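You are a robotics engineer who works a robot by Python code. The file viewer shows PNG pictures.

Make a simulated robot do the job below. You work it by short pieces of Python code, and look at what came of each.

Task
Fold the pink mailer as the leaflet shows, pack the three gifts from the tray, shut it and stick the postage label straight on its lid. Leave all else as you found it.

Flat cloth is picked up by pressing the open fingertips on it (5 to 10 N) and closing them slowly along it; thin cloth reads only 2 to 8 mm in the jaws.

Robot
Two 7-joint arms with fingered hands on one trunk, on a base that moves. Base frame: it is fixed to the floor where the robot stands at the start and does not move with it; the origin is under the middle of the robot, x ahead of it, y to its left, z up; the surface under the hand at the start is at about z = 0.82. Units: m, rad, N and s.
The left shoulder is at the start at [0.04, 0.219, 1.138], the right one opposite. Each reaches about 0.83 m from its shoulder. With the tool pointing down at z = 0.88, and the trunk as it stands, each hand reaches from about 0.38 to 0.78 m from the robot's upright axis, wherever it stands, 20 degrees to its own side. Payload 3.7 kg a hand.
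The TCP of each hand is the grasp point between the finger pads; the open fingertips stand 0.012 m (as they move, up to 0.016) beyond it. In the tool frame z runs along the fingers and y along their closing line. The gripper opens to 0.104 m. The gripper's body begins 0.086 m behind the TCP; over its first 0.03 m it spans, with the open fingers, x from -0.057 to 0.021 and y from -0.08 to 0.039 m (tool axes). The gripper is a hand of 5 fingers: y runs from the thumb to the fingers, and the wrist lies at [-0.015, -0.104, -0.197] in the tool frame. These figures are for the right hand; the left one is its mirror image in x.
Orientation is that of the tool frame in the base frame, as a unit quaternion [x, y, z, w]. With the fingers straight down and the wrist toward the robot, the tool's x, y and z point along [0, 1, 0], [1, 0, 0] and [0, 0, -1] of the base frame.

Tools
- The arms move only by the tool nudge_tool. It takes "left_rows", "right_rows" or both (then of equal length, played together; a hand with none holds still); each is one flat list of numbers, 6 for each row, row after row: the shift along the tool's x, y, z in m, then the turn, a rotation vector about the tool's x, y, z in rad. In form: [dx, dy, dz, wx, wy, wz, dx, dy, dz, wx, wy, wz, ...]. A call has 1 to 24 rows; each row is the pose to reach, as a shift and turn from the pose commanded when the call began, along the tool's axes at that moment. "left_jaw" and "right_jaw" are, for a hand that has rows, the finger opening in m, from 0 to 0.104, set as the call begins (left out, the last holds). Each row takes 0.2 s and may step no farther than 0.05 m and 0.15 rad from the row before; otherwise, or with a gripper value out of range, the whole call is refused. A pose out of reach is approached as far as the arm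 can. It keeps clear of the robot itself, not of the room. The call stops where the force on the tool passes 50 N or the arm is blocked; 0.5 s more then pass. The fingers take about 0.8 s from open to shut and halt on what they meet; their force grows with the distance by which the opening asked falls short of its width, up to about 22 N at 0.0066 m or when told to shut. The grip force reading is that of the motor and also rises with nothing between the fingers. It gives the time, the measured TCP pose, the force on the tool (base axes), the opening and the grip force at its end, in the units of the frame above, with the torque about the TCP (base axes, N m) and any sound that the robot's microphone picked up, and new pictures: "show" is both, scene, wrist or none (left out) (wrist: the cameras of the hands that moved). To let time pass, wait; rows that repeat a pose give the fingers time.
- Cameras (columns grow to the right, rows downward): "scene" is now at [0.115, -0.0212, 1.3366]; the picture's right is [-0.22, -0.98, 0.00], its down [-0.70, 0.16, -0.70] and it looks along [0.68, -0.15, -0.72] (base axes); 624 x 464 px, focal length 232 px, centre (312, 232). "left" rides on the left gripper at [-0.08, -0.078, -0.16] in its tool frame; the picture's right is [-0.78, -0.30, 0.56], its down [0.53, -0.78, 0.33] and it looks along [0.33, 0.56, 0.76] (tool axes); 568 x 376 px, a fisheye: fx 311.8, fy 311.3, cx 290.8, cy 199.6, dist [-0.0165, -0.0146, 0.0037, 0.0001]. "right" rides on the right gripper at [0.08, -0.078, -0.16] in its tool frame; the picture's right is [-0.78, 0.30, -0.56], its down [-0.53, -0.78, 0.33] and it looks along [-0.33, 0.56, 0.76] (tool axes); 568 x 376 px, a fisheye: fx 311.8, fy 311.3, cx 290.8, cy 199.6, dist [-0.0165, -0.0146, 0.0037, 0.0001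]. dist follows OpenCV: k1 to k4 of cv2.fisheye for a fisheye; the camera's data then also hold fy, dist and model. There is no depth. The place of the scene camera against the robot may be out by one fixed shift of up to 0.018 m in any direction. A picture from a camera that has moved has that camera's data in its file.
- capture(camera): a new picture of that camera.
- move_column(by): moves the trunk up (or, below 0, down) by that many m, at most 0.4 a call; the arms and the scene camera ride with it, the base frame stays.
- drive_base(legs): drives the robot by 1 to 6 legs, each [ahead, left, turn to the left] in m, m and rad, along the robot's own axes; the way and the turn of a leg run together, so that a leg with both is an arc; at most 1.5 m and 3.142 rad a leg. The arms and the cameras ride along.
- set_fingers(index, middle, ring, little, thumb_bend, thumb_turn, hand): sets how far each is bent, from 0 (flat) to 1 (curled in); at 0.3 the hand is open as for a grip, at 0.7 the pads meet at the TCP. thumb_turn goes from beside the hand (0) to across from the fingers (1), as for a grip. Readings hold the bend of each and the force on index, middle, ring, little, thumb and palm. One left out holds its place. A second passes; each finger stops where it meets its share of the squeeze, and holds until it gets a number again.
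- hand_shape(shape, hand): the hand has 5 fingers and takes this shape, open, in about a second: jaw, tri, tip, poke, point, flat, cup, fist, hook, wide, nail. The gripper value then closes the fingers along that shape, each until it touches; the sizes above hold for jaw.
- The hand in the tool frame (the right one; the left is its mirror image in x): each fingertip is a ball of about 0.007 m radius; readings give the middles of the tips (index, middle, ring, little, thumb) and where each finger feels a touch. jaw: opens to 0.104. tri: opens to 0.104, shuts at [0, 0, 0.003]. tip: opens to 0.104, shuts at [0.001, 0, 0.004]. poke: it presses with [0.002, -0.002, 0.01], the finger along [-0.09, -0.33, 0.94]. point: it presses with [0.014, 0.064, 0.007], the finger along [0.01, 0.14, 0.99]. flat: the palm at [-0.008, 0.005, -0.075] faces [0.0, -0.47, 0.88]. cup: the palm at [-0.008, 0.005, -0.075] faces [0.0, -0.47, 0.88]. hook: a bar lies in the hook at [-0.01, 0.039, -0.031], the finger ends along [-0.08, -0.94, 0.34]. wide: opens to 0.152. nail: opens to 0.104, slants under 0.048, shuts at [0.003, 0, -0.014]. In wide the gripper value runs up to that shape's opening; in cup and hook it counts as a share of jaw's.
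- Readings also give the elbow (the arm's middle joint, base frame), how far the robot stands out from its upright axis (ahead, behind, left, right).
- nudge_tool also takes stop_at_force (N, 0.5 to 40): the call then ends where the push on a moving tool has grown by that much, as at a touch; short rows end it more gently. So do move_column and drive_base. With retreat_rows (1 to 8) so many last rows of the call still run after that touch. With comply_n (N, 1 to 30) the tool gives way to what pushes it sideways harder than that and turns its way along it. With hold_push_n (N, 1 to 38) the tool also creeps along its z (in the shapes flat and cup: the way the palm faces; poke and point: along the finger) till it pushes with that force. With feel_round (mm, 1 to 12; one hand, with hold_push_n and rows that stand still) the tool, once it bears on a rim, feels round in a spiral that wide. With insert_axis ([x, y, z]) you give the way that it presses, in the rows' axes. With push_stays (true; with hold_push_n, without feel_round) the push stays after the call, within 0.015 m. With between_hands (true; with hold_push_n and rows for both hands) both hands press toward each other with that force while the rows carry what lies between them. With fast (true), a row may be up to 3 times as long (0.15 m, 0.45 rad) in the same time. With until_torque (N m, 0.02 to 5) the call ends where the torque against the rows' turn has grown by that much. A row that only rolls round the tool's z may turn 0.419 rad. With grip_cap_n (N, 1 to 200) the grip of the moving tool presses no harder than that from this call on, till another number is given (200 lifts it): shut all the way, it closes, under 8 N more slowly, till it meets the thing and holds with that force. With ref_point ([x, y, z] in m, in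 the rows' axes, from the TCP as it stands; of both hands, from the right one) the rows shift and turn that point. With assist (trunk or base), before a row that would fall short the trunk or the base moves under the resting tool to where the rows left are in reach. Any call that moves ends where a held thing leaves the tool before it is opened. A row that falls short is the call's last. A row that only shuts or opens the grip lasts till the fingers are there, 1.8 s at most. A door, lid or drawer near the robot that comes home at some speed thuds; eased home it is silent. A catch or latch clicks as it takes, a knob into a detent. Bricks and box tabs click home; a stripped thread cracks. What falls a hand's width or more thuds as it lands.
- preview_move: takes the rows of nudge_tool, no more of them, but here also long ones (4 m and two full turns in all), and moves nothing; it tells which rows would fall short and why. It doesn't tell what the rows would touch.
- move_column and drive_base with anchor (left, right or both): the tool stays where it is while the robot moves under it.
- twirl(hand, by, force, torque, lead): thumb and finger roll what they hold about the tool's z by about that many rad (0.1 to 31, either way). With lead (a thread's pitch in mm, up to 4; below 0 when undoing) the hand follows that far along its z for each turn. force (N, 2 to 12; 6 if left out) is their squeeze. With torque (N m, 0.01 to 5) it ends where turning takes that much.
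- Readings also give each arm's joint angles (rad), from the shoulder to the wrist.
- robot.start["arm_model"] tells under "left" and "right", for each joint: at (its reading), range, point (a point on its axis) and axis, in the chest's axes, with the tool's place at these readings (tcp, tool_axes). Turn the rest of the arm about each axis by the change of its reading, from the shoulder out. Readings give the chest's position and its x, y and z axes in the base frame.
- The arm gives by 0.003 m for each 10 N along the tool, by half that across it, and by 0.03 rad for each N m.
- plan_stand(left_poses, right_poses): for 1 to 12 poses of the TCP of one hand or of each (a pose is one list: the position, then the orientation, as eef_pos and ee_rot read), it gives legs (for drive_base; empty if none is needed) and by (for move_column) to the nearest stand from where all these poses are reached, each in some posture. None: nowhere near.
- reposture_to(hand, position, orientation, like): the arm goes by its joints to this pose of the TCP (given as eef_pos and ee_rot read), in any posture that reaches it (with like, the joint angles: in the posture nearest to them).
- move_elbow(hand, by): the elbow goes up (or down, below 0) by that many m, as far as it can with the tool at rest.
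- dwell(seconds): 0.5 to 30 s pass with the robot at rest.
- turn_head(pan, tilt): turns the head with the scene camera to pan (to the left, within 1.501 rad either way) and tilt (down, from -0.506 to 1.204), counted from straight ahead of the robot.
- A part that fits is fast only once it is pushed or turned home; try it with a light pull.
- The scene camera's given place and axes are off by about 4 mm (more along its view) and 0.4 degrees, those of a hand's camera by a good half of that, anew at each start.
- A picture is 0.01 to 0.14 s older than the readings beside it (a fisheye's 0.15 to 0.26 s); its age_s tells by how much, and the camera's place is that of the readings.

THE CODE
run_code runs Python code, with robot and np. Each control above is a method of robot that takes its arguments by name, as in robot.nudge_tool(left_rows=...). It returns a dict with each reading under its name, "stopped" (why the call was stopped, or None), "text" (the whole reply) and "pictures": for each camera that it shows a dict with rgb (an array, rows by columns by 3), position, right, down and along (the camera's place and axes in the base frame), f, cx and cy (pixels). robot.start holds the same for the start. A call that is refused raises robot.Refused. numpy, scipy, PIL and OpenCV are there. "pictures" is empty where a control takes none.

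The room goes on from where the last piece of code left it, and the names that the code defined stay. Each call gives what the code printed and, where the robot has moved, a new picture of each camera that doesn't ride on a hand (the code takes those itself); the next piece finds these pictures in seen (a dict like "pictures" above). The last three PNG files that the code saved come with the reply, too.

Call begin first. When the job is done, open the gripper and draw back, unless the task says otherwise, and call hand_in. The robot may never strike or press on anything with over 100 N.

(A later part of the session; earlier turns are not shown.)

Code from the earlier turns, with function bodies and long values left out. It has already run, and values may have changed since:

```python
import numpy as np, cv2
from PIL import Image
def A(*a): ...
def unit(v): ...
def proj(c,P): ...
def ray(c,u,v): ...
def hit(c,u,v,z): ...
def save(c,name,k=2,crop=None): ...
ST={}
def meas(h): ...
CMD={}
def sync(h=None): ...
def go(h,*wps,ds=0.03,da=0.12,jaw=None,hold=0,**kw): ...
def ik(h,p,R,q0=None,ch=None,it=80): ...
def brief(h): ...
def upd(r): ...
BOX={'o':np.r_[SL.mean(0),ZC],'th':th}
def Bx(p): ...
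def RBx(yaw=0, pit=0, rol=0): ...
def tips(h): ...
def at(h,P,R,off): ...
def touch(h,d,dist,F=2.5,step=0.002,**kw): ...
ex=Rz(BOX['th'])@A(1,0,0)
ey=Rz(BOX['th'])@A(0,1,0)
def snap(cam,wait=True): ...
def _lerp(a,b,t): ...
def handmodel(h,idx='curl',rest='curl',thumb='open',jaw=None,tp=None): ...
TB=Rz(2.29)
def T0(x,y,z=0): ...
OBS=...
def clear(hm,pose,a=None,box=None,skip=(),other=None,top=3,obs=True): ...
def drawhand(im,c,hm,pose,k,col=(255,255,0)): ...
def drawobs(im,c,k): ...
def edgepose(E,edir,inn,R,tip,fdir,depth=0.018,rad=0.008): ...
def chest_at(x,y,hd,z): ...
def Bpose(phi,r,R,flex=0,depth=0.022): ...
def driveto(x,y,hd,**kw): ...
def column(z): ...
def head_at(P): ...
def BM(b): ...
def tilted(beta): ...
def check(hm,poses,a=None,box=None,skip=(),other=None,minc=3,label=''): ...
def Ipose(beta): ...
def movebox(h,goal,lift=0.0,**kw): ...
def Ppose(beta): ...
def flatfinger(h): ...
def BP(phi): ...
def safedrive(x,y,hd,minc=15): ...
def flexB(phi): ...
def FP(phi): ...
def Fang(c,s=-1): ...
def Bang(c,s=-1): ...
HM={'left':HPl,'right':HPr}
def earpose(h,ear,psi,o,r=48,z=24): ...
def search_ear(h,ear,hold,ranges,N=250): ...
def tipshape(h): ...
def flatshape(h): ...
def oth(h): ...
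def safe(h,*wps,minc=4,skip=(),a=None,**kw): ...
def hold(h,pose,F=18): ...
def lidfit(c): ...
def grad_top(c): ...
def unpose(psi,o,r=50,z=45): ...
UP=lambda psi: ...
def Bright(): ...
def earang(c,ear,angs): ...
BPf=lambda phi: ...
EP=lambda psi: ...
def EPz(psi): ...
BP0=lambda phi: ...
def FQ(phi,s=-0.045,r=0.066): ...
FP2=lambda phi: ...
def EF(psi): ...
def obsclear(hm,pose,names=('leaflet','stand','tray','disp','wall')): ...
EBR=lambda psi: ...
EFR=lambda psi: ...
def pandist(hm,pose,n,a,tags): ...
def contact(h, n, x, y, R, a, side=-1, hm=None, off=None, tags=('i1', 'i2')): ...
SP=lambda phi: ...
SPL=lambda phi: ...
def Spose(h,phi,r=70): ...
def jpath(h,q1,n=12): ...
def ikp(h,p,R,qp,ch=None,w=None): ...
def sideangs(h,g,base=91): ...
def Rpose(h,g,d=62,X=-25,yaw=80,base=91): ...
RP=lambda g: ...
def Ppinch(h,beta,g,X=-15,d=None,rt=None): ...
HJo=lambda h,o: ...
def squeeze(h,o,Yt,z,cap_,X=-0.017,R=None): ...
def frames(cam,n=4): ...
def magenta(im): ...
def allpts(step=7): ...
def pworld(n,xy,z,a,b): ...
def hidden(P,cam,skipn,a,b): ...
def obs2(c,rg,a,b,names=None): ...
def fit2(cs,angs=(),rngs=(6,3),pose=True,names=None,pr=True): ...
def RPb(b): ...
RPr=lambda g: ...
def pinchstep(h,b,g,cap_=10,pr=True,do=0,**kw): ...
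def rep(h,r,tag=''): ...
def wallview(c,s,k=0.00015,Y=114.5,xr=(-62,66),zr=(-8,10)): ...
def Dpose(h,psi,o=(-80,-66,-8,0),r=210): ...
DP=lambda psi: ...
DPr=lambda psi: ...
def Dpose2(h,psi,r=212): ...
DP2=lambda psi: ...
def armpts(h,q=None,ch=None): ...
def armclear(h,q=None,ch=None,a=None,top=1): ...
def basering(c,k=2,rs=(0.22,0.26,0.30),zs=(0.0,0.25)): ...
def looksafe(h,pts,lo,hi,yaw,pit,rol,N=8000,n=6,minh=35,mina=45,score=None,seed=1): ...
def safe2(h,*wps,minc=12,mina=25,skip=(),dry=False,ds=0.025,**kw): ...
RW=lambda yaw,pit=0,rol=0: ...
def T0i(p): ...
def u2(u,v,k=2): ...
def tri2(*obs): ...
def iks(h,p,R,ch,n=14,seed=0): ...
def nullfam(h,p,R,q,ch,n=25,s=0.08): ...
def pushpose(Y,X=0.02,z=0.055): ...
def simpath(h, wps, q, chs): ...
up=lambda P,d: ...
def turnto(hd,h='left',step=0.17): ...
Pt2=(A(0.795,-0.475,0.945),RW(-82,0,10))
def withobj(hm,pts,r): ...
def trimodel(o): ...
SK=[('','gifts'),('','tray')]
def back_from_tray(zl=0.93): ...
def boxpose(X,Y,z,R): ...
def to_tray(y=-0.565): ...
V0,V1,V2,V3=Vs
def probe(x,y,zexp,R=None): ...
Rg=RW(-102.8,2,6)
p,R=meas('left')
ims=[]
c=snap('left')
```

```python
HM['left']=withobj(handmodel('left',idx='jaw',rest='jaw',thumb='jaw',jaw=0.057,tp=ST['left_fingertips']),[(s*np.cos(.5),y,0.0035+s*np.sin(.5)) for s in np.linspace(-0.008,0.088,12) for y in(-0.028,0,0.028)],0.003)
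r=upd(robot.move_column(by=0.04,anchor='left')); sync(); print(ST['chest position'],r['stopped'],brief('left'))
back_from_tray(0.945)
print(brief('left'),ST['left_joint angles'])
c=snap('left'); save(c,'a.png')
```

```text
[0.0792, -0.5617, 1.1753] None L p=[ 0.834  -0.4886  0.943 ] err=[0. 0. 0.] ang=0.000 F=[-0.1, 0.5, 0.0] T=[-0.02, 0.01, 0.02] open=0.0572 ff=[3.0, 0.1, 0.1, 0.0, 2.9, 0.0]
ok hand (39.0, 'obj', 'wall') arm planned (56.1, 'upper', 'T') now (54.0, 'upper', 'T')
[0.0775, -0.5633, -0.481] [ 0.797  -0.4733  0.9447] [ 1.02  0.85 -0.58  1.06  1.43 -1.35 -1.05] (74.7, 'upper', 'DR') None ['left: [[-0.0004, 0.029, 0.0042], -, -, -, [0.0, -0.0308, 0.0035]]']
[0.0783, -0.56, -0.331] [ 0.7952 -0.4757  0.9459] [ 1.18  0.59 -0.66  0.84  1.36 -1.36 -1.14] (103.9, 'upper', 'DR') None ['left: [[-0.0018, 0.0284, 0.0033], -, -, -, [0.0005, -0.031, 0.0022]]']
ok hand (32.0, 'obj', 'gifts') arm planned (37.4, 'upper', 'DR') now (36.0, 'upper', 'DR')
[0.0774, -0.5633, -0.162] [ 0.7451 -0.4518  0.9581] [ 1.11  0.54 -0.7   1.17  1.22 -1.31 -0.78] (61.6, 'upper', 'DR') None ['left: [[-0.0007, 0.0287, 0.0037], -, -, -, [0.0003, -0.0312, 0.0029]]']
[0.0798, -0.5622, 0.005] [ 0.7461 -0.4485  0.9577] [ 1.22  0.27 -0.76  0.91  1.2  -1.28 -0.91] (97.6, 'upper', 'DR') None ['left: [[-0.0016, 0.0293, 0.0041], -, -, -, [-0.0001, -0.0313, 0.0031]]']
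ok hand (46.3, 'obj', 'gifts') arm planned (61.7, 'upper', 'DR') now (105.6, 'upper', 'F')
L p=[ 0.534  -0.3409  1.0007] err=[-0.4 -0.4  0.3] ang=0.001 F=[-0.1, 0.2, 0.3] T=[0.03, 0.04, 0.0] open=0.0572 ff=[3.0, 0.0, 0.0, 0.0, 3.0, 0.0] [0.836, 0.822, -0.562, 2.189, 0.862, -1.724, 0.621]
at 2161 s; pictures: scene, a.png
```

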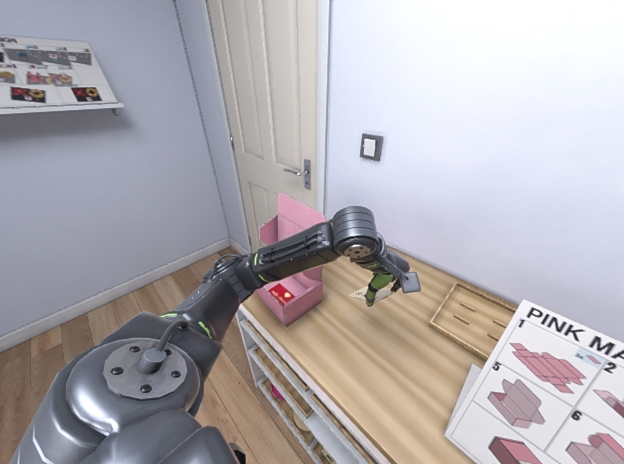

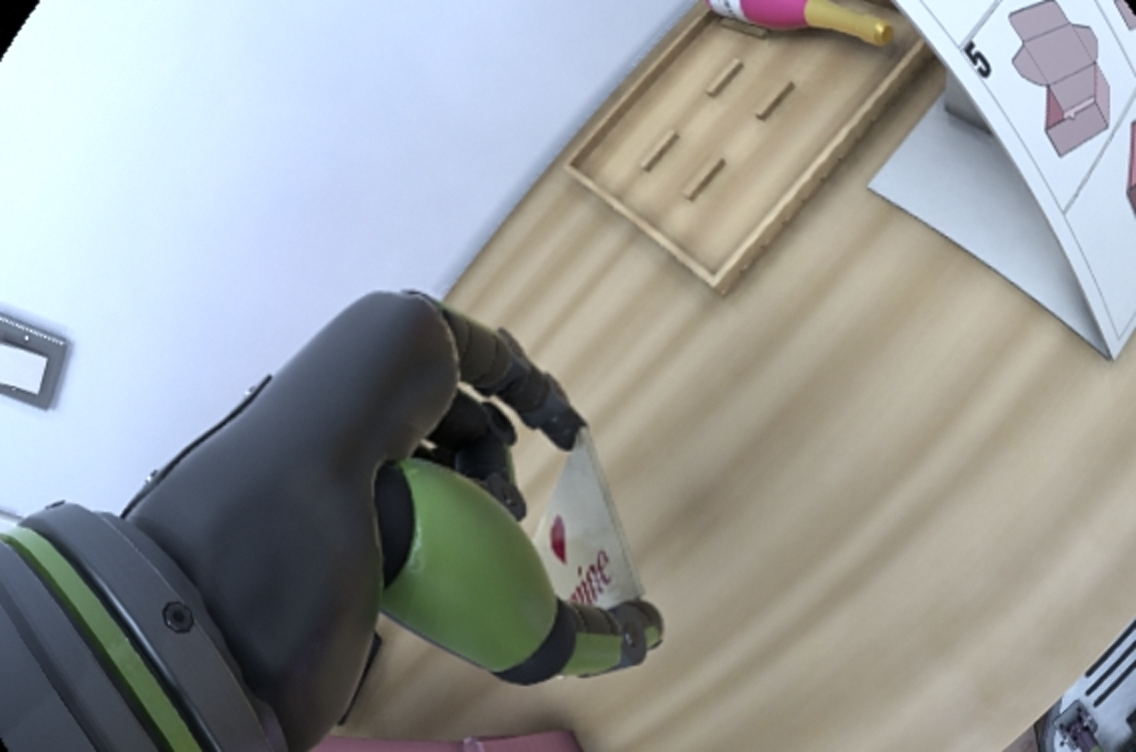

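```python
def cardmodel(a):
    a=np.radians(a); return withobj(handmodel('left',idx='jaw',rest='jaw',thumb='jaw',jaw=0.057,tp=ST['left_fingertips']),[(s*np.cos(a),y,0.0035+s*np.sin(a)) for s in np.linspace(-0.008,0.088,12) for y in(-0.028,0,0.028)],0.003)
HM['left']=cardmodel(45)
safe2('left',(A(0.535,-0.34,1.015),RW(-8,0,4)))
safedrive(-0.068,-0.563,0.0)
safedrive(-0.068,-0.31,0.0)
head_at(BOX['o']+A(0,-0.03,0.05))
c=snap('scene'); cl=snap('left',wait=False); fit2([c,cl],angs=('B','lid')); save(cl,'a.png'); save(c,'b.png',k=6,crop=(240,170,380,300)); print(brief('left'))
```

```text
ok hand (120.6, 'obj', 'R') arm planned (102.5, 'upper', 'F') now (102.4, 'upper', 'F')
left (122.2, 'obj', 'R')
right (183.3, 'm2', 'table')
base [-0.072, -0.5616, 0.004] ['left: [[-0.0013, 0.029, 0.0035], -, -, -, [0.0002, -0.0306, 0.0028]]']
left (44.3, 'obj', 'Rs')
right (238.2, 'i2', 'table')
base [-0.0718, -0.3086, 0.001] ['left: [[-0.0015, 0.0296, 0.0033], -, -, -, [-0.0002, -0.0312, 0.0033]]']
box [ 0.4686 -0.0302  0.822 ] -1.08 {'B': 85.7, 'lid': -0.8} n [285, 173] res 0.4 camshift [-1.9 -0.8  0.   1.9  0.8  3.2]
L p=[ 0.3889 -0.092   1.015 ] err=[ 1.4 -2.6 -0.7] ang=0.002 F=[1.3, 0.1, 0.5] T=[0.05, 0.0, -0.01] open=0.0572 ff=[3.1, 0.0, 0.0, 0.0, 3.0, 0.0] meanF=[0.02, -0.15, 0.11]
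at 2168 s; pictures: scene, a.png, b.png
```

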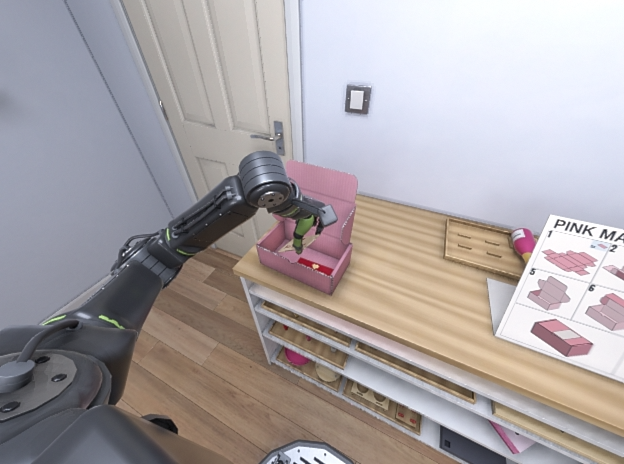

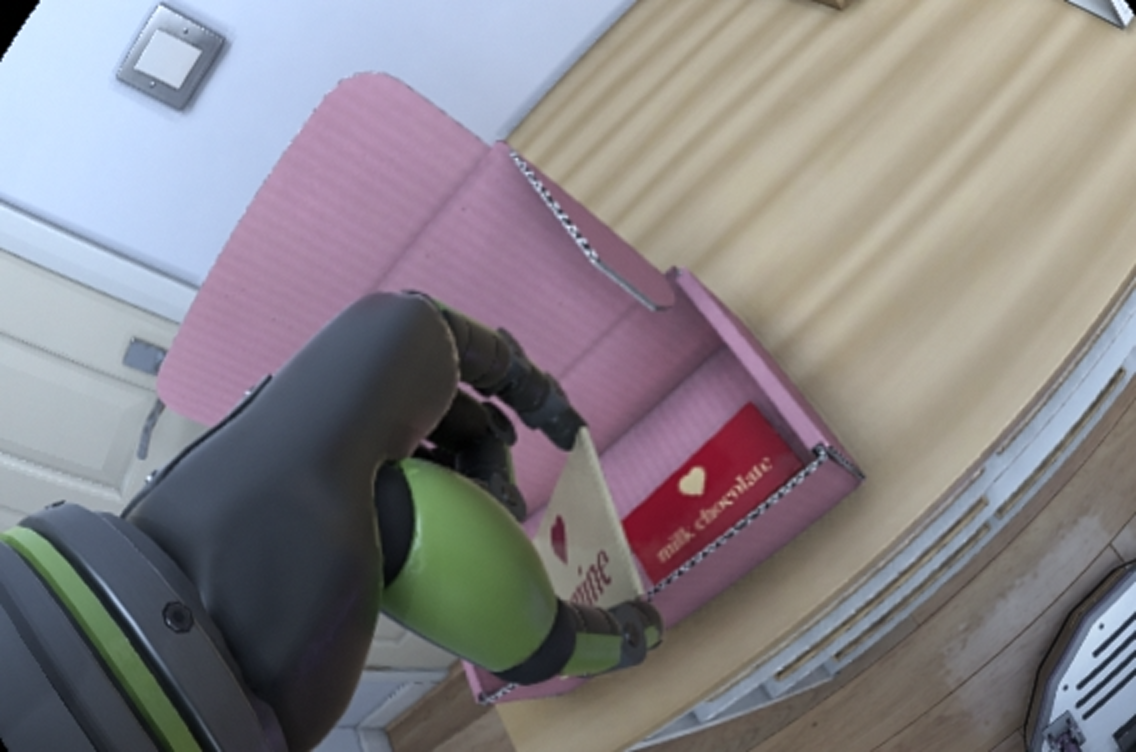

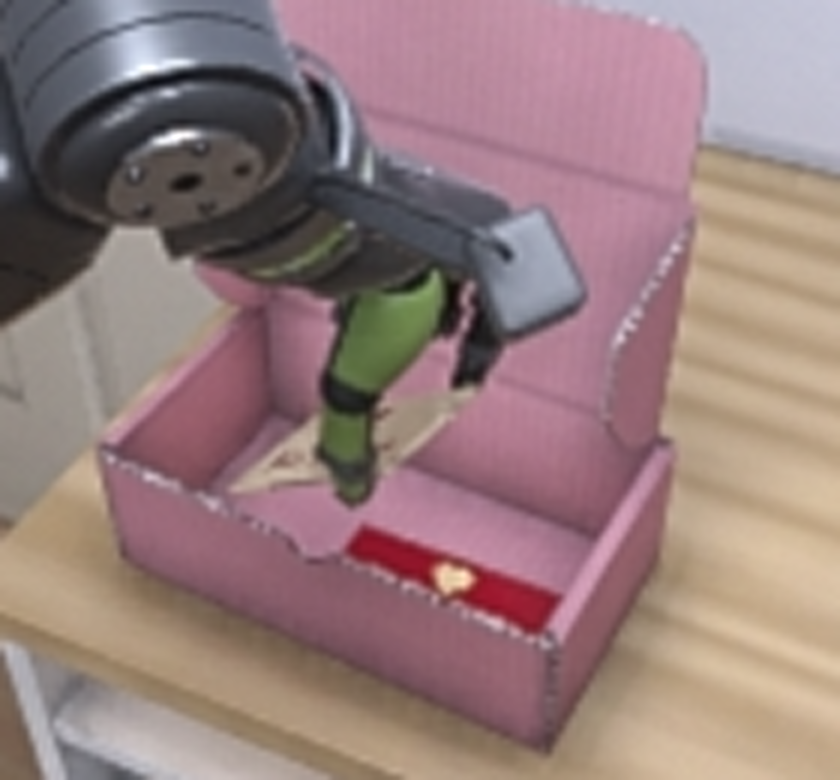

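```python
HM['left']=cardmodel(38); Rpl=RBx(-1,0,3)
print(clear(cardmodel(3),boxpose(-0.011,-0.078,0.019,Rpl),top=4))
safe2('left',boxpose(-0.05,-0.07,0.18,Rpl),boxpose(-0.011,-0.074,0.16,Rpl),minc=6,ds=0.015)
r=go('left',boxpose(-0.011,-0.076,0.07,Rpl),ds=0.008,stop_at_force=2,soft=True)
c=snap('left'); save(c,'a.png')
if not r['stopped']:
    r=go('left',boxpose(-0.011,-0.078,0.026,Rpl),ds=0.003,stop_at_force=1.5,soft=True); print(Bx(meas('left')[0]))
    c=snap('left'); save(c,'b.png')
```

```text
[(6.5, 't1', 'F'), (8.1, 'i2', 'base'), (10.1, 'i2', 'table'), (12.6, 't0', 'Ri')]
ok hand (20.9, 'i0', 'DR') arm planned (166.1, 'fore', 'DR') now (169.1, 'fore', 'DR')
L p=[ 0.4566 -0.1061  0.8939] err=[ 0.4 -0.2  1.9] ang=0.009 F=[-1.4, 0.2, -0.3] T=[0.02, 0.01, 0.0] open=0.0572 ff=[3.0, 0.1, 0.0, 0.0, 3.0, 0.1]
  >> ['left: [[-0.0013, 0.0287, 0.0046], -, -, -, [0.0001, -0.0314, 0.0027]]']
L p=[ 0.456  -0.1096  0.849 ] err=[-0.2 -1.7  1. ] ang=0.009 F=[0.3, 0.2, -0.9] T=[0.03, -0.01, 0.01] open=0.0572 ff=[2.9, 0.1, 0.1, 0.1, 3.1, 0.0]
  >> ['left: [[-0.0009, 0.0288, 0.0038], -, -, -, [0.0, -0.031, 0.0032]]']
[-0.0111 -0.0797  0.027 ]
at 2179 s; pictures: scene, a.png, b.png
```

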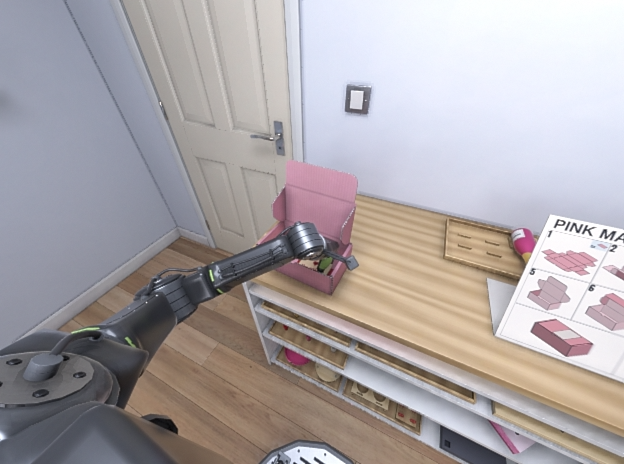

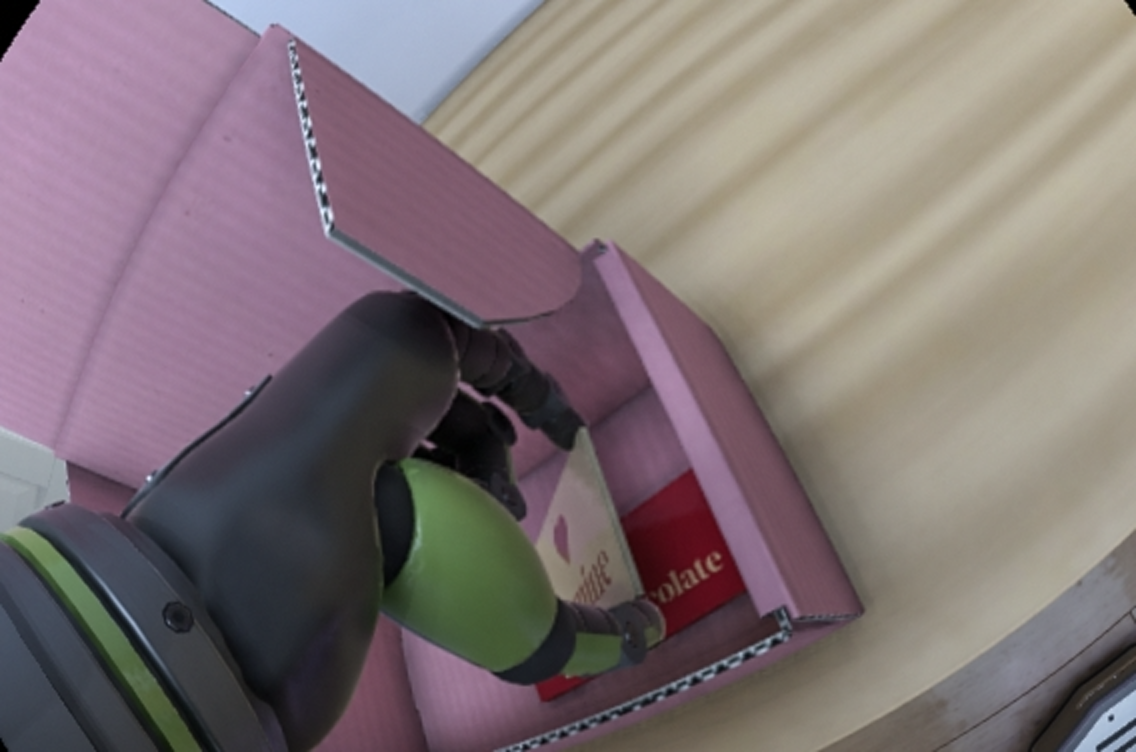

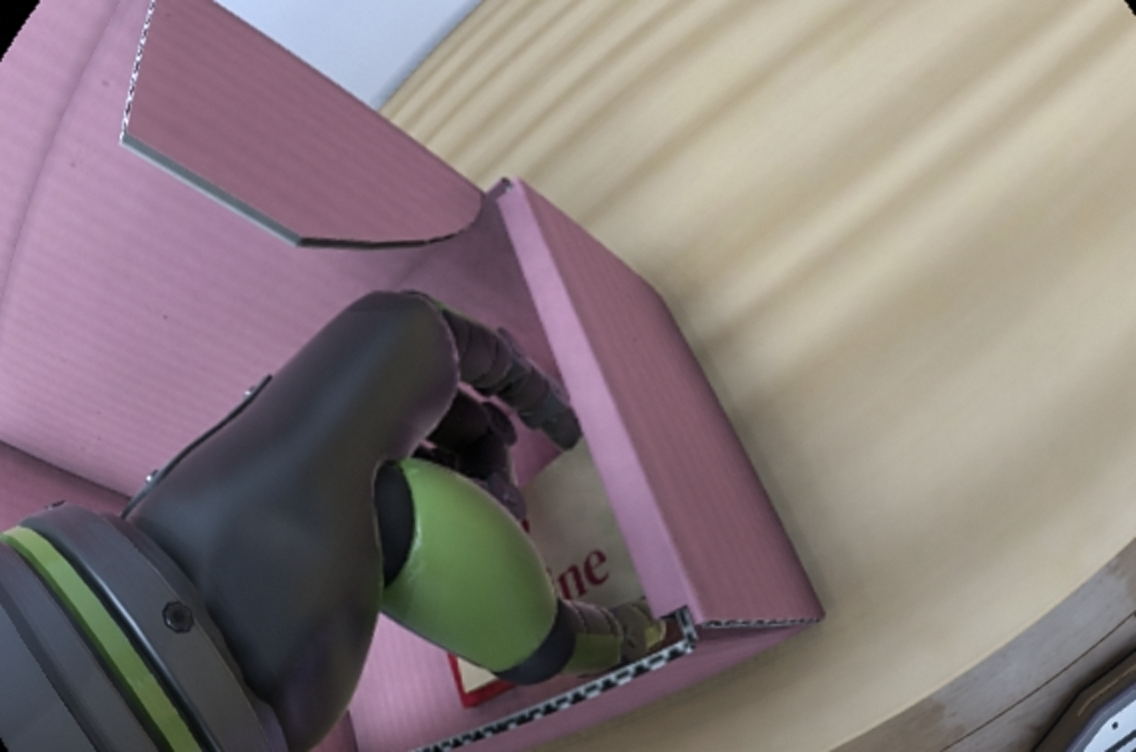

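```python
r=go('left',boxpose(-0.013,-0.079,0.0185,Rpl),ds=0.0015,stop_at_force=1.5,soft=True); sync('left')
r=go('left',CMD['left'],jaw=0.066,hold=5,soft=True)
HM['left']=handmodel('left',idx='jaw',rest='jaw',thumb='jaw',jaw=0.066,tp=ST['left_fingertips'])
r=go('left',boxpose(-0.011,-0.078,0.04,Rpl),ds=0.006,stop_at_force=3)
r=go('left',boxpose(-0.009,-0.07,0.12,Rpl),ds=0.015,quiet=True,grip_cap_n=19)
safe2('left',boxpose(-0.075,-0.03,0.17,RBx(-8,0,3)),minc=6)
c=snap('left'); save(c,'a.png'); P2=c
```

```text
L p=[ 0.4548 -0.1086  0.8418] err=[0.7 0.3 1.3] ang=0.009 F=[-0.6, 0.0, -0.3] T=[-0.01, 0.0, -0.01] open=0.0572 ff=[3.0, 0.0, 0.0, 0.0, 3.1, 0.0]
  >> ['left: [[-0.0009, 0.0289, 0.0039], -, -, -, [0.0005, -0.0312, 0.0032]]']
L p=[ 0.4549 -0.1084  0.8419] err=[0.1 0.2 0.1] ang=0.000 F=[-0.1, -0.3, -0.5] T=[0.0, -0.01, -0.03] open=0.0685 ff=[0.0, 0.0, 0.0, 0.0, 0.0, 0.0] meanF=[0.01, -0.01, 0.03]
L p=[ 0.4551 -0.1082  0.8615] err=[-1.1 -0.3 -0.5] ang=0.008 F=[0.6, 0.4, 0.8] T=[-0.02, 0.03, 0.03] open=0.0685 ff=[0.0, 0.0, 0.0, 0.1, 0.0, 0.0]
ok hand (28.5, 'i0', 'DR') arm planned (153.6, 'fore', 'DR') now (230.4, 'fore', 'DL')
at 2188 s; pictures: scene, a.png
```

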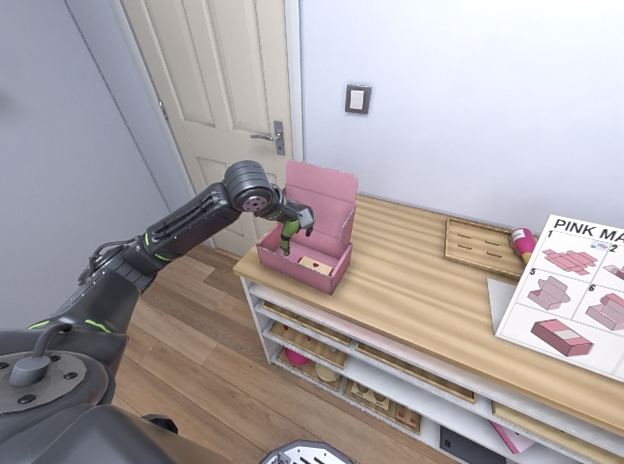

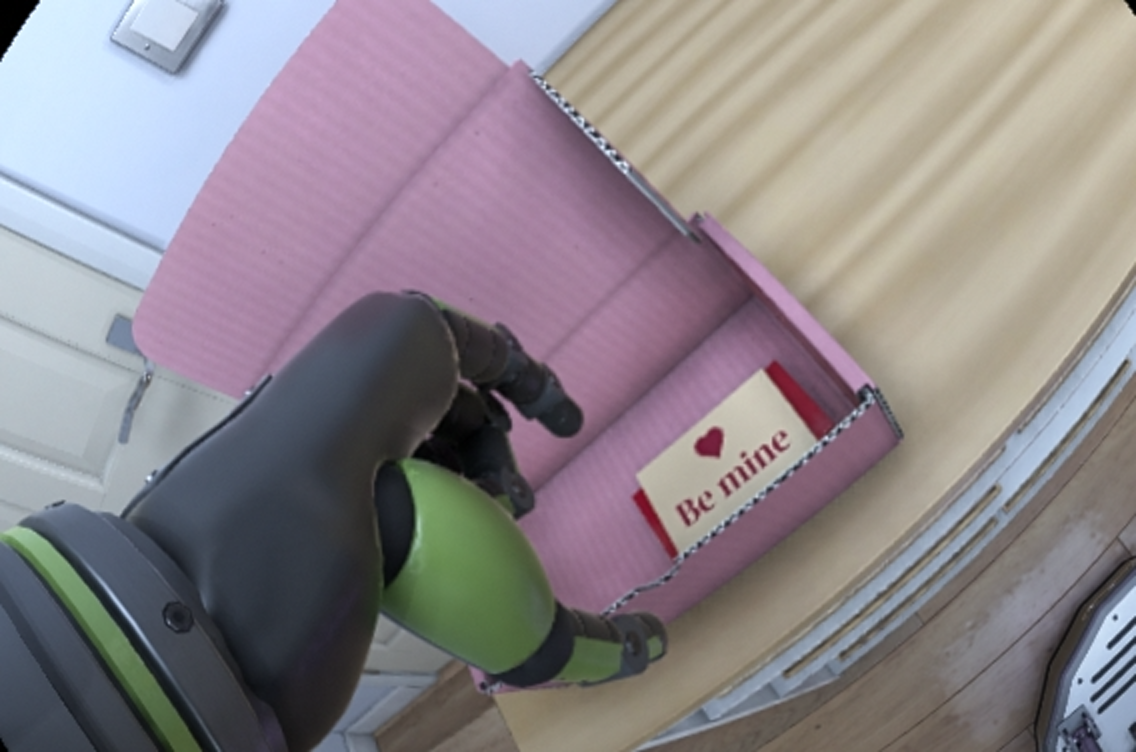

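```python
for u,v in((763,369),(636,473)): print(Bx(hit(P2,*u2(u,v),0.833)))
print('cap',tri2((V0,607,87),(V3,785,88)))
print('gold',tri2((V0,514,166),(V2,569,56),(V3,675,205)))
# silhouettes of the body: distance of tangent rays from the axis
obs=[(V2,461,222),(V2,466,205),(V2,472,180),(V2,582,190),(V2,588,170),(V3,510,302),(V3,530,275),(V3,640,335),(V3,655,315),(V0,365,238),(V0,390,213),(V0,470,268),(V0,487,250)]
from scipy.optimize import least_squares
def axis(x): return A(0.85,x[0],x[1]),unit([1,x[2],0])
def f(x):
    o,d=axis(x); out=[]
    for c,u,v in obs:
        r_=ray(c,*u2(u,v)); n=unit(np.cross(d,r_)); out.append((abs((c['position']-o)@n)-x[3])*1000)
    for c,u,v in ((V0,514,166),(V2,569,56),(V3,675,205),(V0,607,87),(V3,785,88)):
        r_=ray(c,*u2(u,v)); n=unit(np.cross(d,r_)); out.append(((c['position']-o)@n)*1000)
    return out
s=least_squares(f,[-0.635,0.85,0.04,0.024]); print(s.x,np.round(s.fun,1))
o,d=axis(s.x); 
im=cv2.resize(V2['rgb'],None,fx=4,fy=4,interpolation=cv2.INTER_CUBIC); e1=unit(np.cross(d,[0,0,1])); e2=A(0,0,1)
for xx in(0.80,0.82,0.84,0.86,0.88,0.895):
    c0=o+d*(xx-0.85); P_=np.array([c0+s.x[3]*(np.cos(t)*e1+np.sin(t)*e2) for t in np.linspace(0,2*np.pi,40)]); cv2.polylines(im,[((proj(V2,P_)+0.5)*4).astype(np.int32)],True,(255,255,0),1)
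Image.fromarray(im[0:700,800:1400]).save('a.png')
```

```text
[ 0.0113 -0.0889  0.011 ]
[0.0148 0.0091 0.011 ]
cap (array([ 0.7217, -0.6434,  0.8494]), [0.0002, 0.0002])
gold (array([ 0.7873, -0.6349,  0.853 ]), [0.0018, 0.0009, 0.001])
[-0.6352  0.8507  0.0518  0.0267] [-0.1 -0.3  0.2 -0.1 -1.  -0.1  0.6 -0.1 -1.5 -0.1 -0.2  2.   0.7  1.7 -1.7 -0.2  0.3 -0.1]
at 2188 s; pictures: a.png
```

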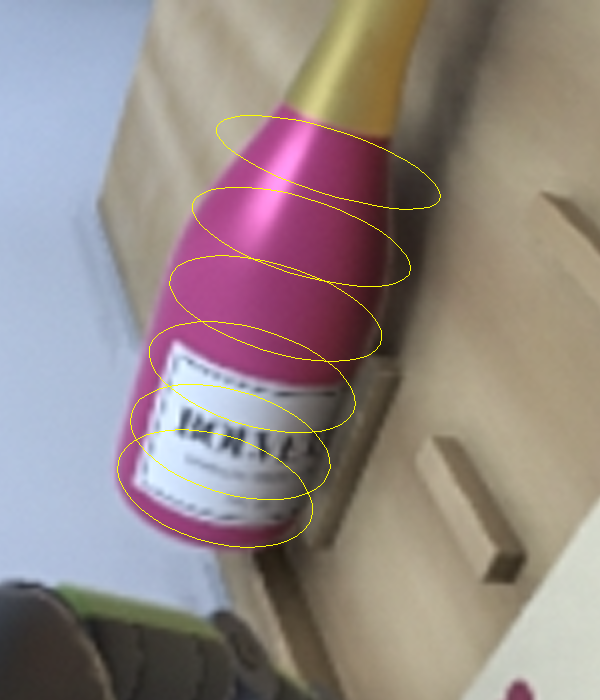

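```python
go('left',CMD['left'],jaw=0.006,hold=5,quiet=True); tp=np.array(ST['left_fingertips'])
HM['left']=handmodel('left',idx='jaw',rest='jaw',thumb='jaw',jaw=0.006,tp=tp)
Rpl=RBx(0,0,3)
print(clear(HM['left'],boxpose(-0.003,-0.04,0.027,Rpl)),clear(HM['left'],boxpose(-0.012,-0.047,0.027,Rpl)))
safe2('left',boxpose(-0.003,-0.04,0.13,Rpl),boxpose(-0.003,-0.04,0.04,Rpl),minc=6)
r=touch('left',[0,0,-1],0.02,F=1.2,step=0.001); sync('left')
r=go('left',CMD['left'][0]-A(0,0,0.0005),hold=2)
r=go('left',CMD['left'][0]-ex*0.009-ey*0.007,ds=0.002,soft=True,hold=1)
sync('left'); go('left',boxpose(-0.009,-0.045,0.12,Rpl),ds=0.015,quiet=True,soft=True)
safe2('left',boxpose(-0.07,-0.02,0.17,RBx(-8,0,3)),minc=6)
c=snap('left'); save(c,'a.png'); P2=c
```

```text
[(15.5, 't3', 'base'), (17.5, 't3', 'table'), (19.0, 't1', 'F')] [(10.0, 't1', 'F'), (15.5, 't3', 'base'), (17.5, 't3', 'table')]
ok hand (20.0, 't1', 'F') arm planned (96.5, 'fore', 'DR') now (98.1, 'fore', 'DR')
L p=[ 0.4647 -0.0707  0.8455] err=[-0.2 -0.9  4.4] ang=0.003 F=[0.1, -0.5, 0.3] T=[0.02, 0.0, -0.02] open=0.0066 ff=[0.0, 0.0, 0.0, 0.0, 0.0, 0.1]
  >> ['stopped in row 19 (left hand): FORCEhe tool got']
L p=[ 0.4647 -0.0705  0.8453] err=[0.  0.2 0.3] ang=0.003 F=[0.6, -0.3, 1.5] T=[-0.01, 0.0, 0.02] open=0.0066 ff=[0.5, 0.1, 0.1, 0.1, 0.4, 0.0] meanF=[0.31, 0.08, 0.76]
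  >> ['left: [[-0.0035, 0.012, 0.0124], -, -, -, [-0.0032, -0.0135, 0.0118]]']
L p=[ 0.4552 -0.077   0.8445] err=[-0.4  0.5 -0.5] ang=0.003 F=[0.2, 0.0, 1.5] T=[0.03, -0.02, 0.05] open=0.0060 ff=[1.6, 0.1, 0.0, 0.1, 0.1, 0.1]
  >> ['left: [[-0.0039, 0.0125, 0.012], -, -, -, -]']
ok hand (48.5, 'palm0', 'DR') arm planned (159.5, 'fore', 'DR') now (227.3, 'fore', 'DL')
at 2205 s; pictures: scene, a.png
```

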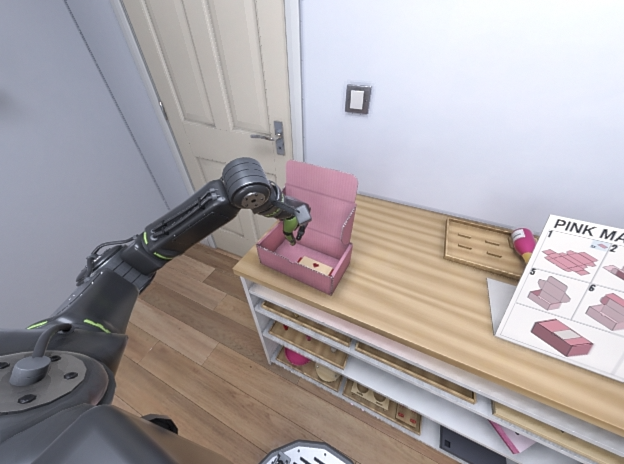

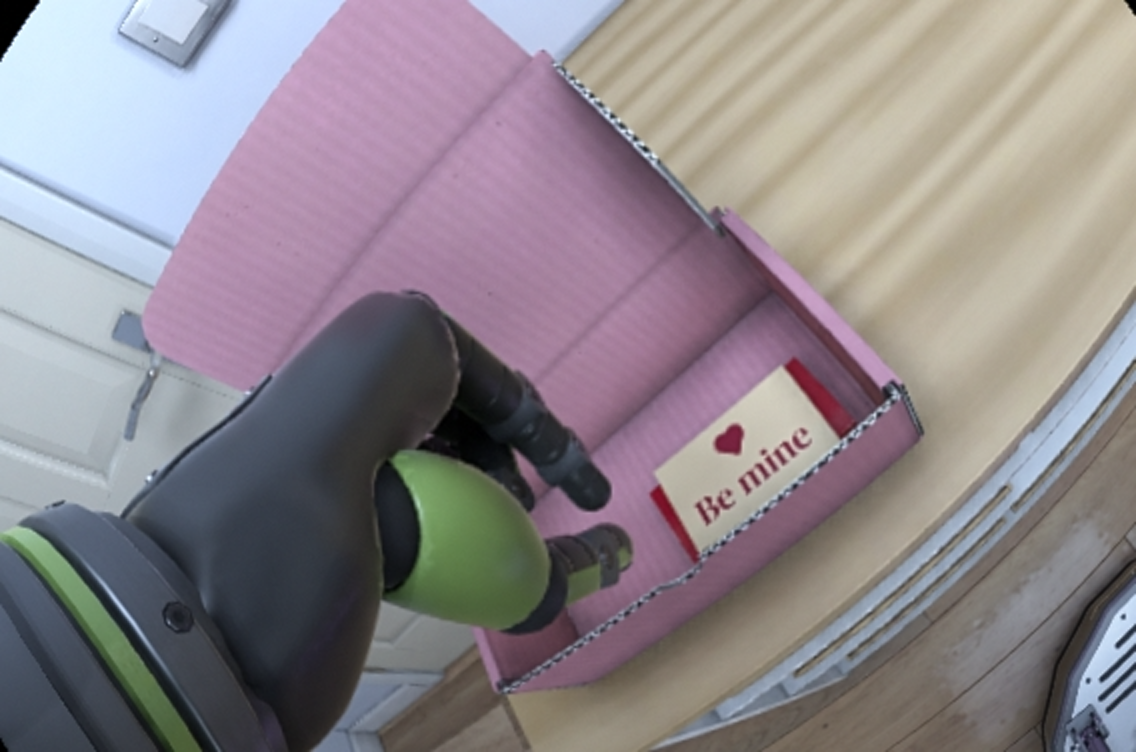

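```python
c=snap('scene'); fit2([c,P2],angs=('B','lid'))
for n,u,v,z in(('card BR',783,366,0.833),('card BL',654,473,0.833),('choc BR',795,358,0.830),('choc BL',651,492,0.830)): print(n,Bx(hit(P2,*u2(u,v),z)))
```

```text
box [ 0.4688 -0.0307  0.822 ] -0.75 {'B': 85.0, 'lid': 0.1} n [286, 228] res 0.44 camshift [-1.7 -1.2  0.1  1.7  1.2  2.9]
card BR [ 0.0107 -0.0889  0.011 ]
card BL [0.0135 0.0098 0.011 ]
choc BR [ 0.0109 -0.097   0.008 ]
choc BL [0.0065 0.0186 0.008 ]
at 2206 s; pictures: scene
```

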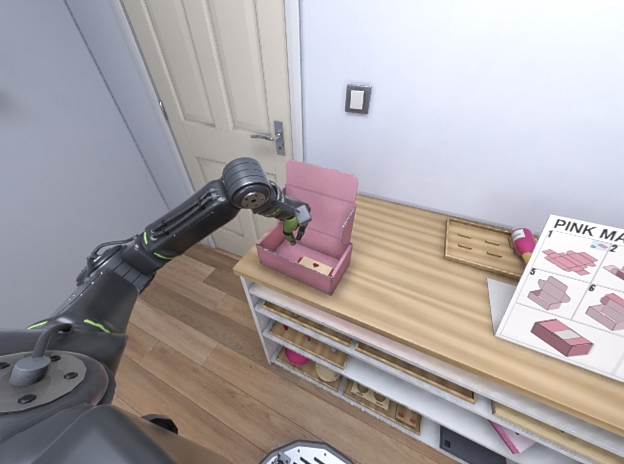

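```python
tp=np.array(ST['left_fingertips']); best=[]
for yaw in range(-40,41,10):
  for pit in range(0,25,4):
    for rol in(-10,0,10):
        R=RBx(yaw,pit,rol)
        Ps=[at(None,boxpose(X,-0.004,z,R)[0],R,tp[4]) for X,z in((0.027,0.013),(0.011,0.013),(0.027,0.06))]
        w=min(clear(HM['left'],P,top=1,skip=[('','base'),('','table')])[0] for P in Ps); best.append((w,yaw,pit,rol))
best.sort(reverse=True); print(best[:5])
```

```text
[((15.0, 'i1', 'B'), -40, 16, 10), ((12.0, 'i0', 'B'), -30, 20, 0), ((11.5, 'i0', 'B'), -30, 16, 10), ((11.1, 'wrist0', 'F'), -40, 20, 10), ((10.8, 'wrist0', 'F'), 40, 16, -10)]
at 2206 s; pictures: none, as the robot has not moved
```

```python
R=RBx(-40,16,10)
def thumbpose(X,Y,z): return at(None,boxpose(X,Y,z,R)[0],R,tp[4])
safe2('left',thumbpose(-0.0,-0.004,0.14),thumbpose(0.027,-0.004,0.09),thumbpose(0.027,-0.004,0.03),minc=6)
r=go('left',thumbpose(0.027,-0.004,0.0125),ds=0.002,stop_at_force=1.5); print(Bx(tips('left')[4]))
if r['stopped']: sync('left'); go('left',CMD['left'][0]+A(0,0,0.001),quiet=True)
r=go('left',CMD['left'][0]-ex*0.016,ds=0.002,stop_at_force=2); print(Bx(tips('left')[4]))
sync('left'); go('left',CMD['left'][0]+ex*0.005+A(0,0,0.003),quiet=True,soft=True)
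safe2('left',thumbpose(0.02,-0.004,0.05),thumbpose(0.0,-0.004,0.14),boxpose(-0.07,-0.02,0.17,RBx(-8,0,3)),minc=3)
P2=snap('left'); save(P2,'a.png')
```

```text
ok hand (16.4, 'r0', 'lid') arm planned (62.1, 'fore', 'DL') now (66.3, 'fore', 'DL')
L p=[ 0.5025 -0.0412  0.8399] err=[-0.1  1.4 -0.7] ang=0.003 F=[-0.4, 1.0, 0.0] T=[0.02, 0.02, 0.03] open=0.0059 ff=[0.0, 0.1, 0.1, 0.1, 0.0, 0.0]
[ 0.0269 -0.0026  0.0117]
L p=[ 0.488  -0.0417  0.8403] err=[ 1.4  0.7 -0.3] ang=0.003 F=[0.6, 0.3, -0.2] T=[-0.02, -0.01, 0.0] open=0.0059 ff=[0.0, 0.1, 0.0, 0.0, 0.1, 0.0]
[ 0.0124 -0.0033  0.0122]
ok hand (24.4, 't3', 'base') arm planned (70.0, 'fore', 'DL') now (225.5, 'fore', 'DL')
at 2220 s; pictures: scene, a.png
```

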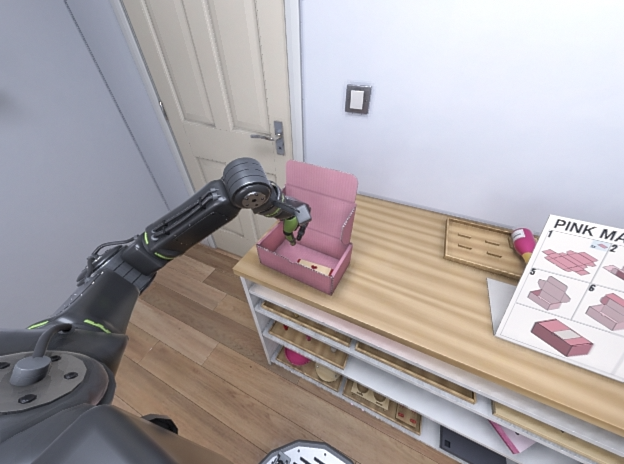

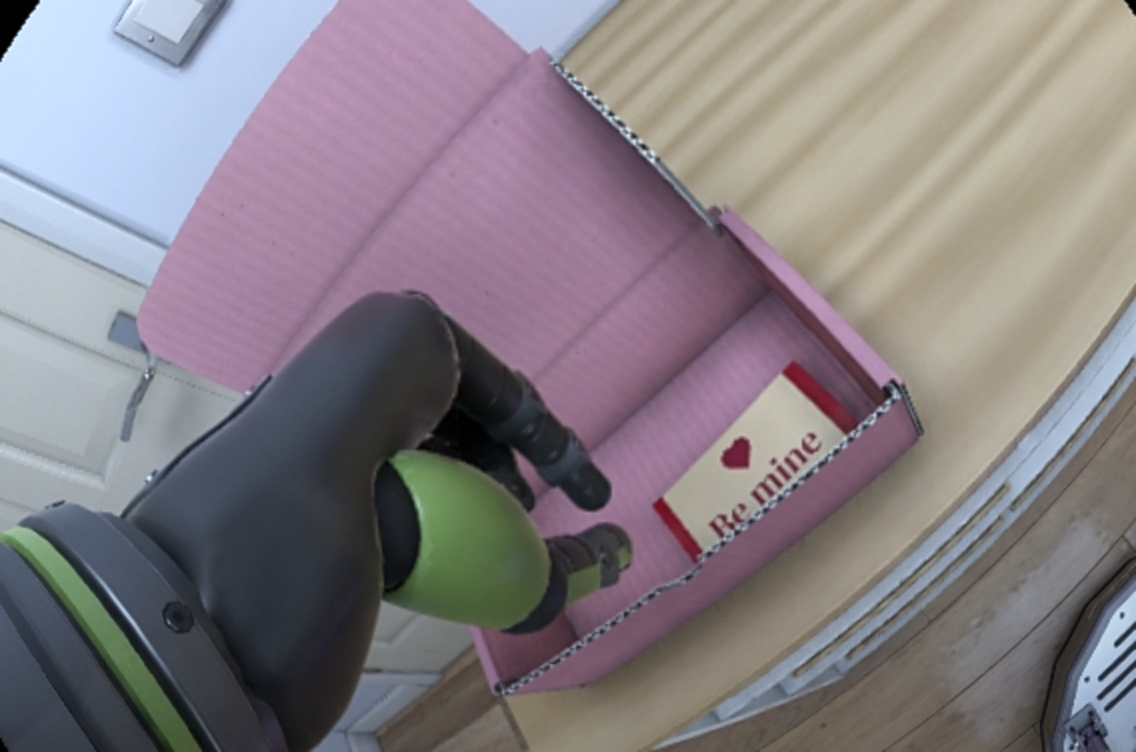

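```python
upd(robot.hand_shape(shape='tri',hand='left')); go('left',CMD['left'],jaw=0.072,hold=4,quiet=True); tp=np.array(ST['left_fingertips']); HM['left']=trimodel(0.072)
OBS['strut']=(T0(0.02,-0.535,0.0),TB,A(0.045,0.135,0.14))
q=np.array([1.02,0.85,-0.65,1.06,1.45,-1.3,-1.05]); bc=A(0.845,-0.6355,0.853)
for y in(-0.5,-0.54):
  for hd in(-0.7,-0.85):
    for pit,rol in((4,10),(4,18),(8,18)):
        R=RW(-87,pit,rol); P=at(None,bc,R,A(0,0,-0.001)); ch=chest_at(0.08,y,hd,1.175); o=[]
        for PP in (Pt2,up(P,0.07),P):
            q1,e=ik('left',*PP,q,ch); o.append((round(e,3),round(q1[3],2),armclear('left',q1,ch)[0]))
        print(y,hd,pit,rol,o,clear(HM['left'],up(P,0.07),skip=SK,top=1))
hm=trimodel(0.064)
for pit in(10,15,20):
  for rol in(10,18):
    R=RBx(4,pit,rol); P=at(None,boxpose(0.019,0.046,0.029,R)[0],R,A(0,0,-0.001)); print(pit,rol,clear(hm,P,top=4),min(clear(hm,up(P,d),top=1)[0] for d in(0.03,0.06,0.09,0.12)))
```

```text
-0.5 -0.7 4 10 [(np.float64(0.0), np.float64(1.3), (14.5, 'upper', 'T')), (np.float64(0.0), np.float64(0.63), (46.1, 'fore', 'leaflet')), (np.float64(0.0), np.float64(0.43), (35.0, 'fore', 'leaflet'))] [(68.2, 'cam1', 'leaflet')]
-0.5 -0.7 4 18 [(np.float64(0.0), np.float64(1.3), (14.5, 'upper', 'T')), (np.float64(0.0), np.float64(0.89), (49.6, 'fore', 'leaflet')), (np.float64(0.0), np.float64(0.77), (50.3, 'fore', 'leaflet'))] [(53.4, 'cam1', 'leaflet')]
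-0.5 -0.7 8 18 [(np.float64(0.0), np.float64(1.3), (14.5, 'upper', 'T')), (np.float64(0.0), np.float64(0.92), (57.8, 'fore', 'leaflet')), (np.float64(0.0), np.float64(0.79), (60.8, 'fore', 'leaflet'))] [(56.3, 'cam1', 'leaflet')]
-0.5 -0.85 4 10 [(np.float64(0.0), np.float64(1.42), (18.8, 'upper', 'T')), (np.float64(0.0), np.float64(0.9), (60.5, 'fore', 'leaflet')), (np.float64(0.0), np.float64(0.78), (58.1, 'fore', 'leaflet'))] [(68.2, 'cam1', 'leaflet')]
-0.5 -0.85 4 18 [(np.float64(0.0), np.float64(1.42), (18.8, 'upper', 'T')), (np.float64(0.0), np.float64(1.09), (59.5, 'fore', 'leaflet')), (np.float64(0.0), np.float64(0.99), (62.6, 'fore', 'leaflet'))] [(53.4, 'cam1', 'leaflet')]
-0.5 -0.85 8 18 [(np.float64(0.0), np.float64(1.42), (18.8, 'upper', 'T')), (np.float64(0.0), np.float64(1.11), (66.7, 'fore', 'leaflet')), (np.float64(0.0), np.float64(1.01), (72.2, 'fore', 'leaflet'))] [(56.3, 'cam1', 'leaflet')]
-0.54 -0.7 4 10 [(np.float64(0.0), np.float64(1.3), (33.3, 'upper', 'T')), (np.float64(0.0), np.float64(0.74), (43.2, 'fore', 'leaflet')), (np.float64(0.0), np.float64(0.6), (37.6, 'fore', 'leaflet'))] [(68.2, 'cam1', 'leaflet')]
-0.54 -0.7 4 18 [(np.float64(0.0), np.float64(1.3), (33.3, 'upper', 'T')), (np.float64(0.0), np.float64(0.97), (46.4, 'fore', 'leaflet')), (np.float64(0.0), np.float64(0.86), (48.5, 'fore', 'leaflet'))] [(53.4, 'cam1', 'leaflet')]
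-0.54 -0.7 8 18 [(np.float64(0.0), np.float64(1.3), (33.3, 'upper', 'T')), (np.float64(0.0), np.float64(0.99), (54.9, 'fore', 'leaflet')), (np.float64(0.0), np.float64(0.87), (58.2, 'fore', 'leaflet'))] [(56.3, 'cam1', 'leaflet')]
-0.54 -0.85 4 10 [(np.float64(0.0), np.float64(1.4), (71.8, 'upper', 'T')), (np.float64(0.0), np.float64(0.97), (56.2, 'fore', 'leaflet')), (np.float64(0.0), np.float64(0.86), (54.4, 'fore', 'leaflet'))] [(68.2, 'cam1', 'leaflet')]
-0.54 -0.85 4 18 [(np.float64(0.0), np.float64(1.4), (71.8, 'upper', 'T')), (np.float64(0.0), np.float64(1.15), (56.5, 'fore', 'leaflet')), (np.float64(0.0), np.float64(1.06), (58.5, 'fore', 'leaflet'))] [(53.4, 'cam1', 'leaflet')]
-0.54 -0.85 8 18 [(np.float64(0.0), np.float64(1.4), (71.8, 'upper', 'T')), (np.float64(0.0), np.float64(1.16), (63.2, 'fore', 'leaflet')), (np.float64(0.0), np.float64(1.06), (68.0, 'fore', 'leaflet'))] [(56.3, 'cam1', 'leaflet')]
10 10 [(-3.6, 'm1', 'B'), (0.1, 'm0', 'lid'), (10.2, 't3', 'base'), (12.2, 't3', 'table')] (-0.9, 'm1', 'B')
10 18 [(-3.8, 'm0', 'B'), (-0.2, 'm0', 'lid'), (10.3, 't3', 'base'), (12.3, 't3', 'table')] (-1.2, 'm0', 'lid')
15 10 [(-1.3, 'm1', 'B'), (1.6, 'm0', 'lid'), (6.5, 't3', 'base'), (8.5, 't3', 'table')] (1.3, 'm1', 'lid')
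15 18 [(-1.0, 'm1', 'B'), (1.3, 'm0', 'lid'), (6.6, 't3', 'base'), (8.6, 't3', 'table')] (1.6, 'm1', 'lid')
20 10 [(0.8, 'i2', 'B'), (3.0, 't3', 'base'), (5.0, 't3', 'table'), (5.9, 'm1', 'lid')] (3.4, 'i2', 'B')
20 18 [(0.5, 'i2', 'B'), (3.1, 't3', 'base'), (5.1, 't3', 'table'), (5.6, 'm1', 'lid')] (3.1, 'i2', 'B')
at 2223 s; pictures: scene
```

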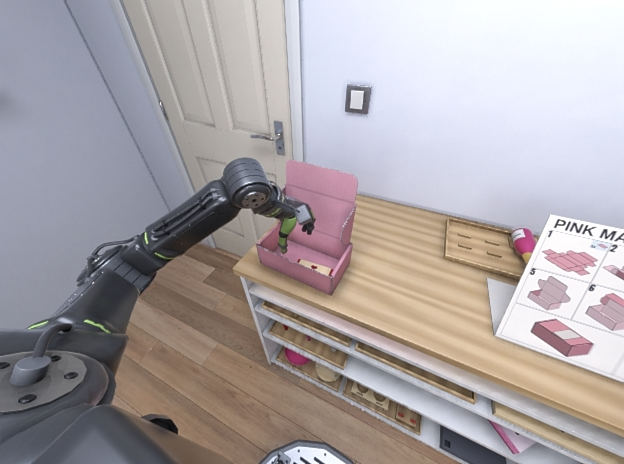

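```python
to_tray(-0.555)
Rb=RW(-87,6,15); Pb=at(None,bc,Rb,A(0,0,-0.001))
Pm=(A(0.83,-0.54,0.94),Rb)
safe2('left',Pm,skip=SK); turnto(-0.8)
B1=snap('left'); save(B1,'a.png')
safe2('left',up(Pb,0.065),skip=SK)
B2=snap('left'); save(B2,'b.png'); print(ST['left_joint angles'])
```

```text
ok hand (53.0, 'i1', 'DR') arm planned (228.5, 'fore', 'F') now (230.4, 'fore', 'F')
left (33.4, 'm1', 'DR')
right (239.2, 'i2', 'table')
base [-0.0654, -0.559, 0.006] []
left (150.8, 'palm0', 'T')
right (181.6, 'm2', 'table')
base [0.077, -0.5552, 0.005] []
ok hand (62.2, 'i2', 'gifts') arm planned (58.5, 'upper', 'DR') now (96.8, 'upper', 'DR')
[0.0783, -0.5549, -0.163] [ 0.7451 -0.445   0.9597] [ 1.1   0.53 -0.68  1.17  1.2  -1.32 -0.78] (57.8, 'upper', 'DR') None []
[0.0774, -0.5573, -0.331] [ 0.7462 -0.4465  0.9589] [ 0.96  0.78 -0.56  1.38  1.24 -1.33 -0.69] (33.0, 'upper', 'DR') None []
ok hand (47.5, 'i2', 'gifts') arm planned (51.6, 'upper', 'DR') now (100.8, 'upper', 'DR')
[0.078, -0.5558, -0.504] [ 0.7929 -0.4752  0.9455] [ 0.97  0.84 -0.48  1.1   1.38 -1.39 -1.03] (72.8, 'upper', 'DR') None []
[0.0801, -0.5519, -0.643] [ 0.7918 -0.4737  0.9455] [ 0.72  1.09 -0.33  1.25  1.5  -1.33 -0.99] (55.5, 'upper', 'DR') None []
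ok hand (84.8, 'cam1', 'leaflet') arm planned (67.3, 'upper', 'DR') now (102.9, 'upper', 'DR')
[0.0817, -0.553, -0.802] [ 0.8304 -0.538   0.9403] [ 0.5   1.16 -0.14  1.21  1.61 -1.17 -1.13] (82.3, 'upper', 'T') None []
ok hand (57.6, 'cam1', 'leaflet') arm planned (47.7, 'fore', 'leaflet') now (50.1, 'fore', 'leaflet')
[0.796, 0.923, -0.337, 1.052, 1.381, -1.157, -1.072]
at 2249 s; pictures: scene, a.png, b.png
```

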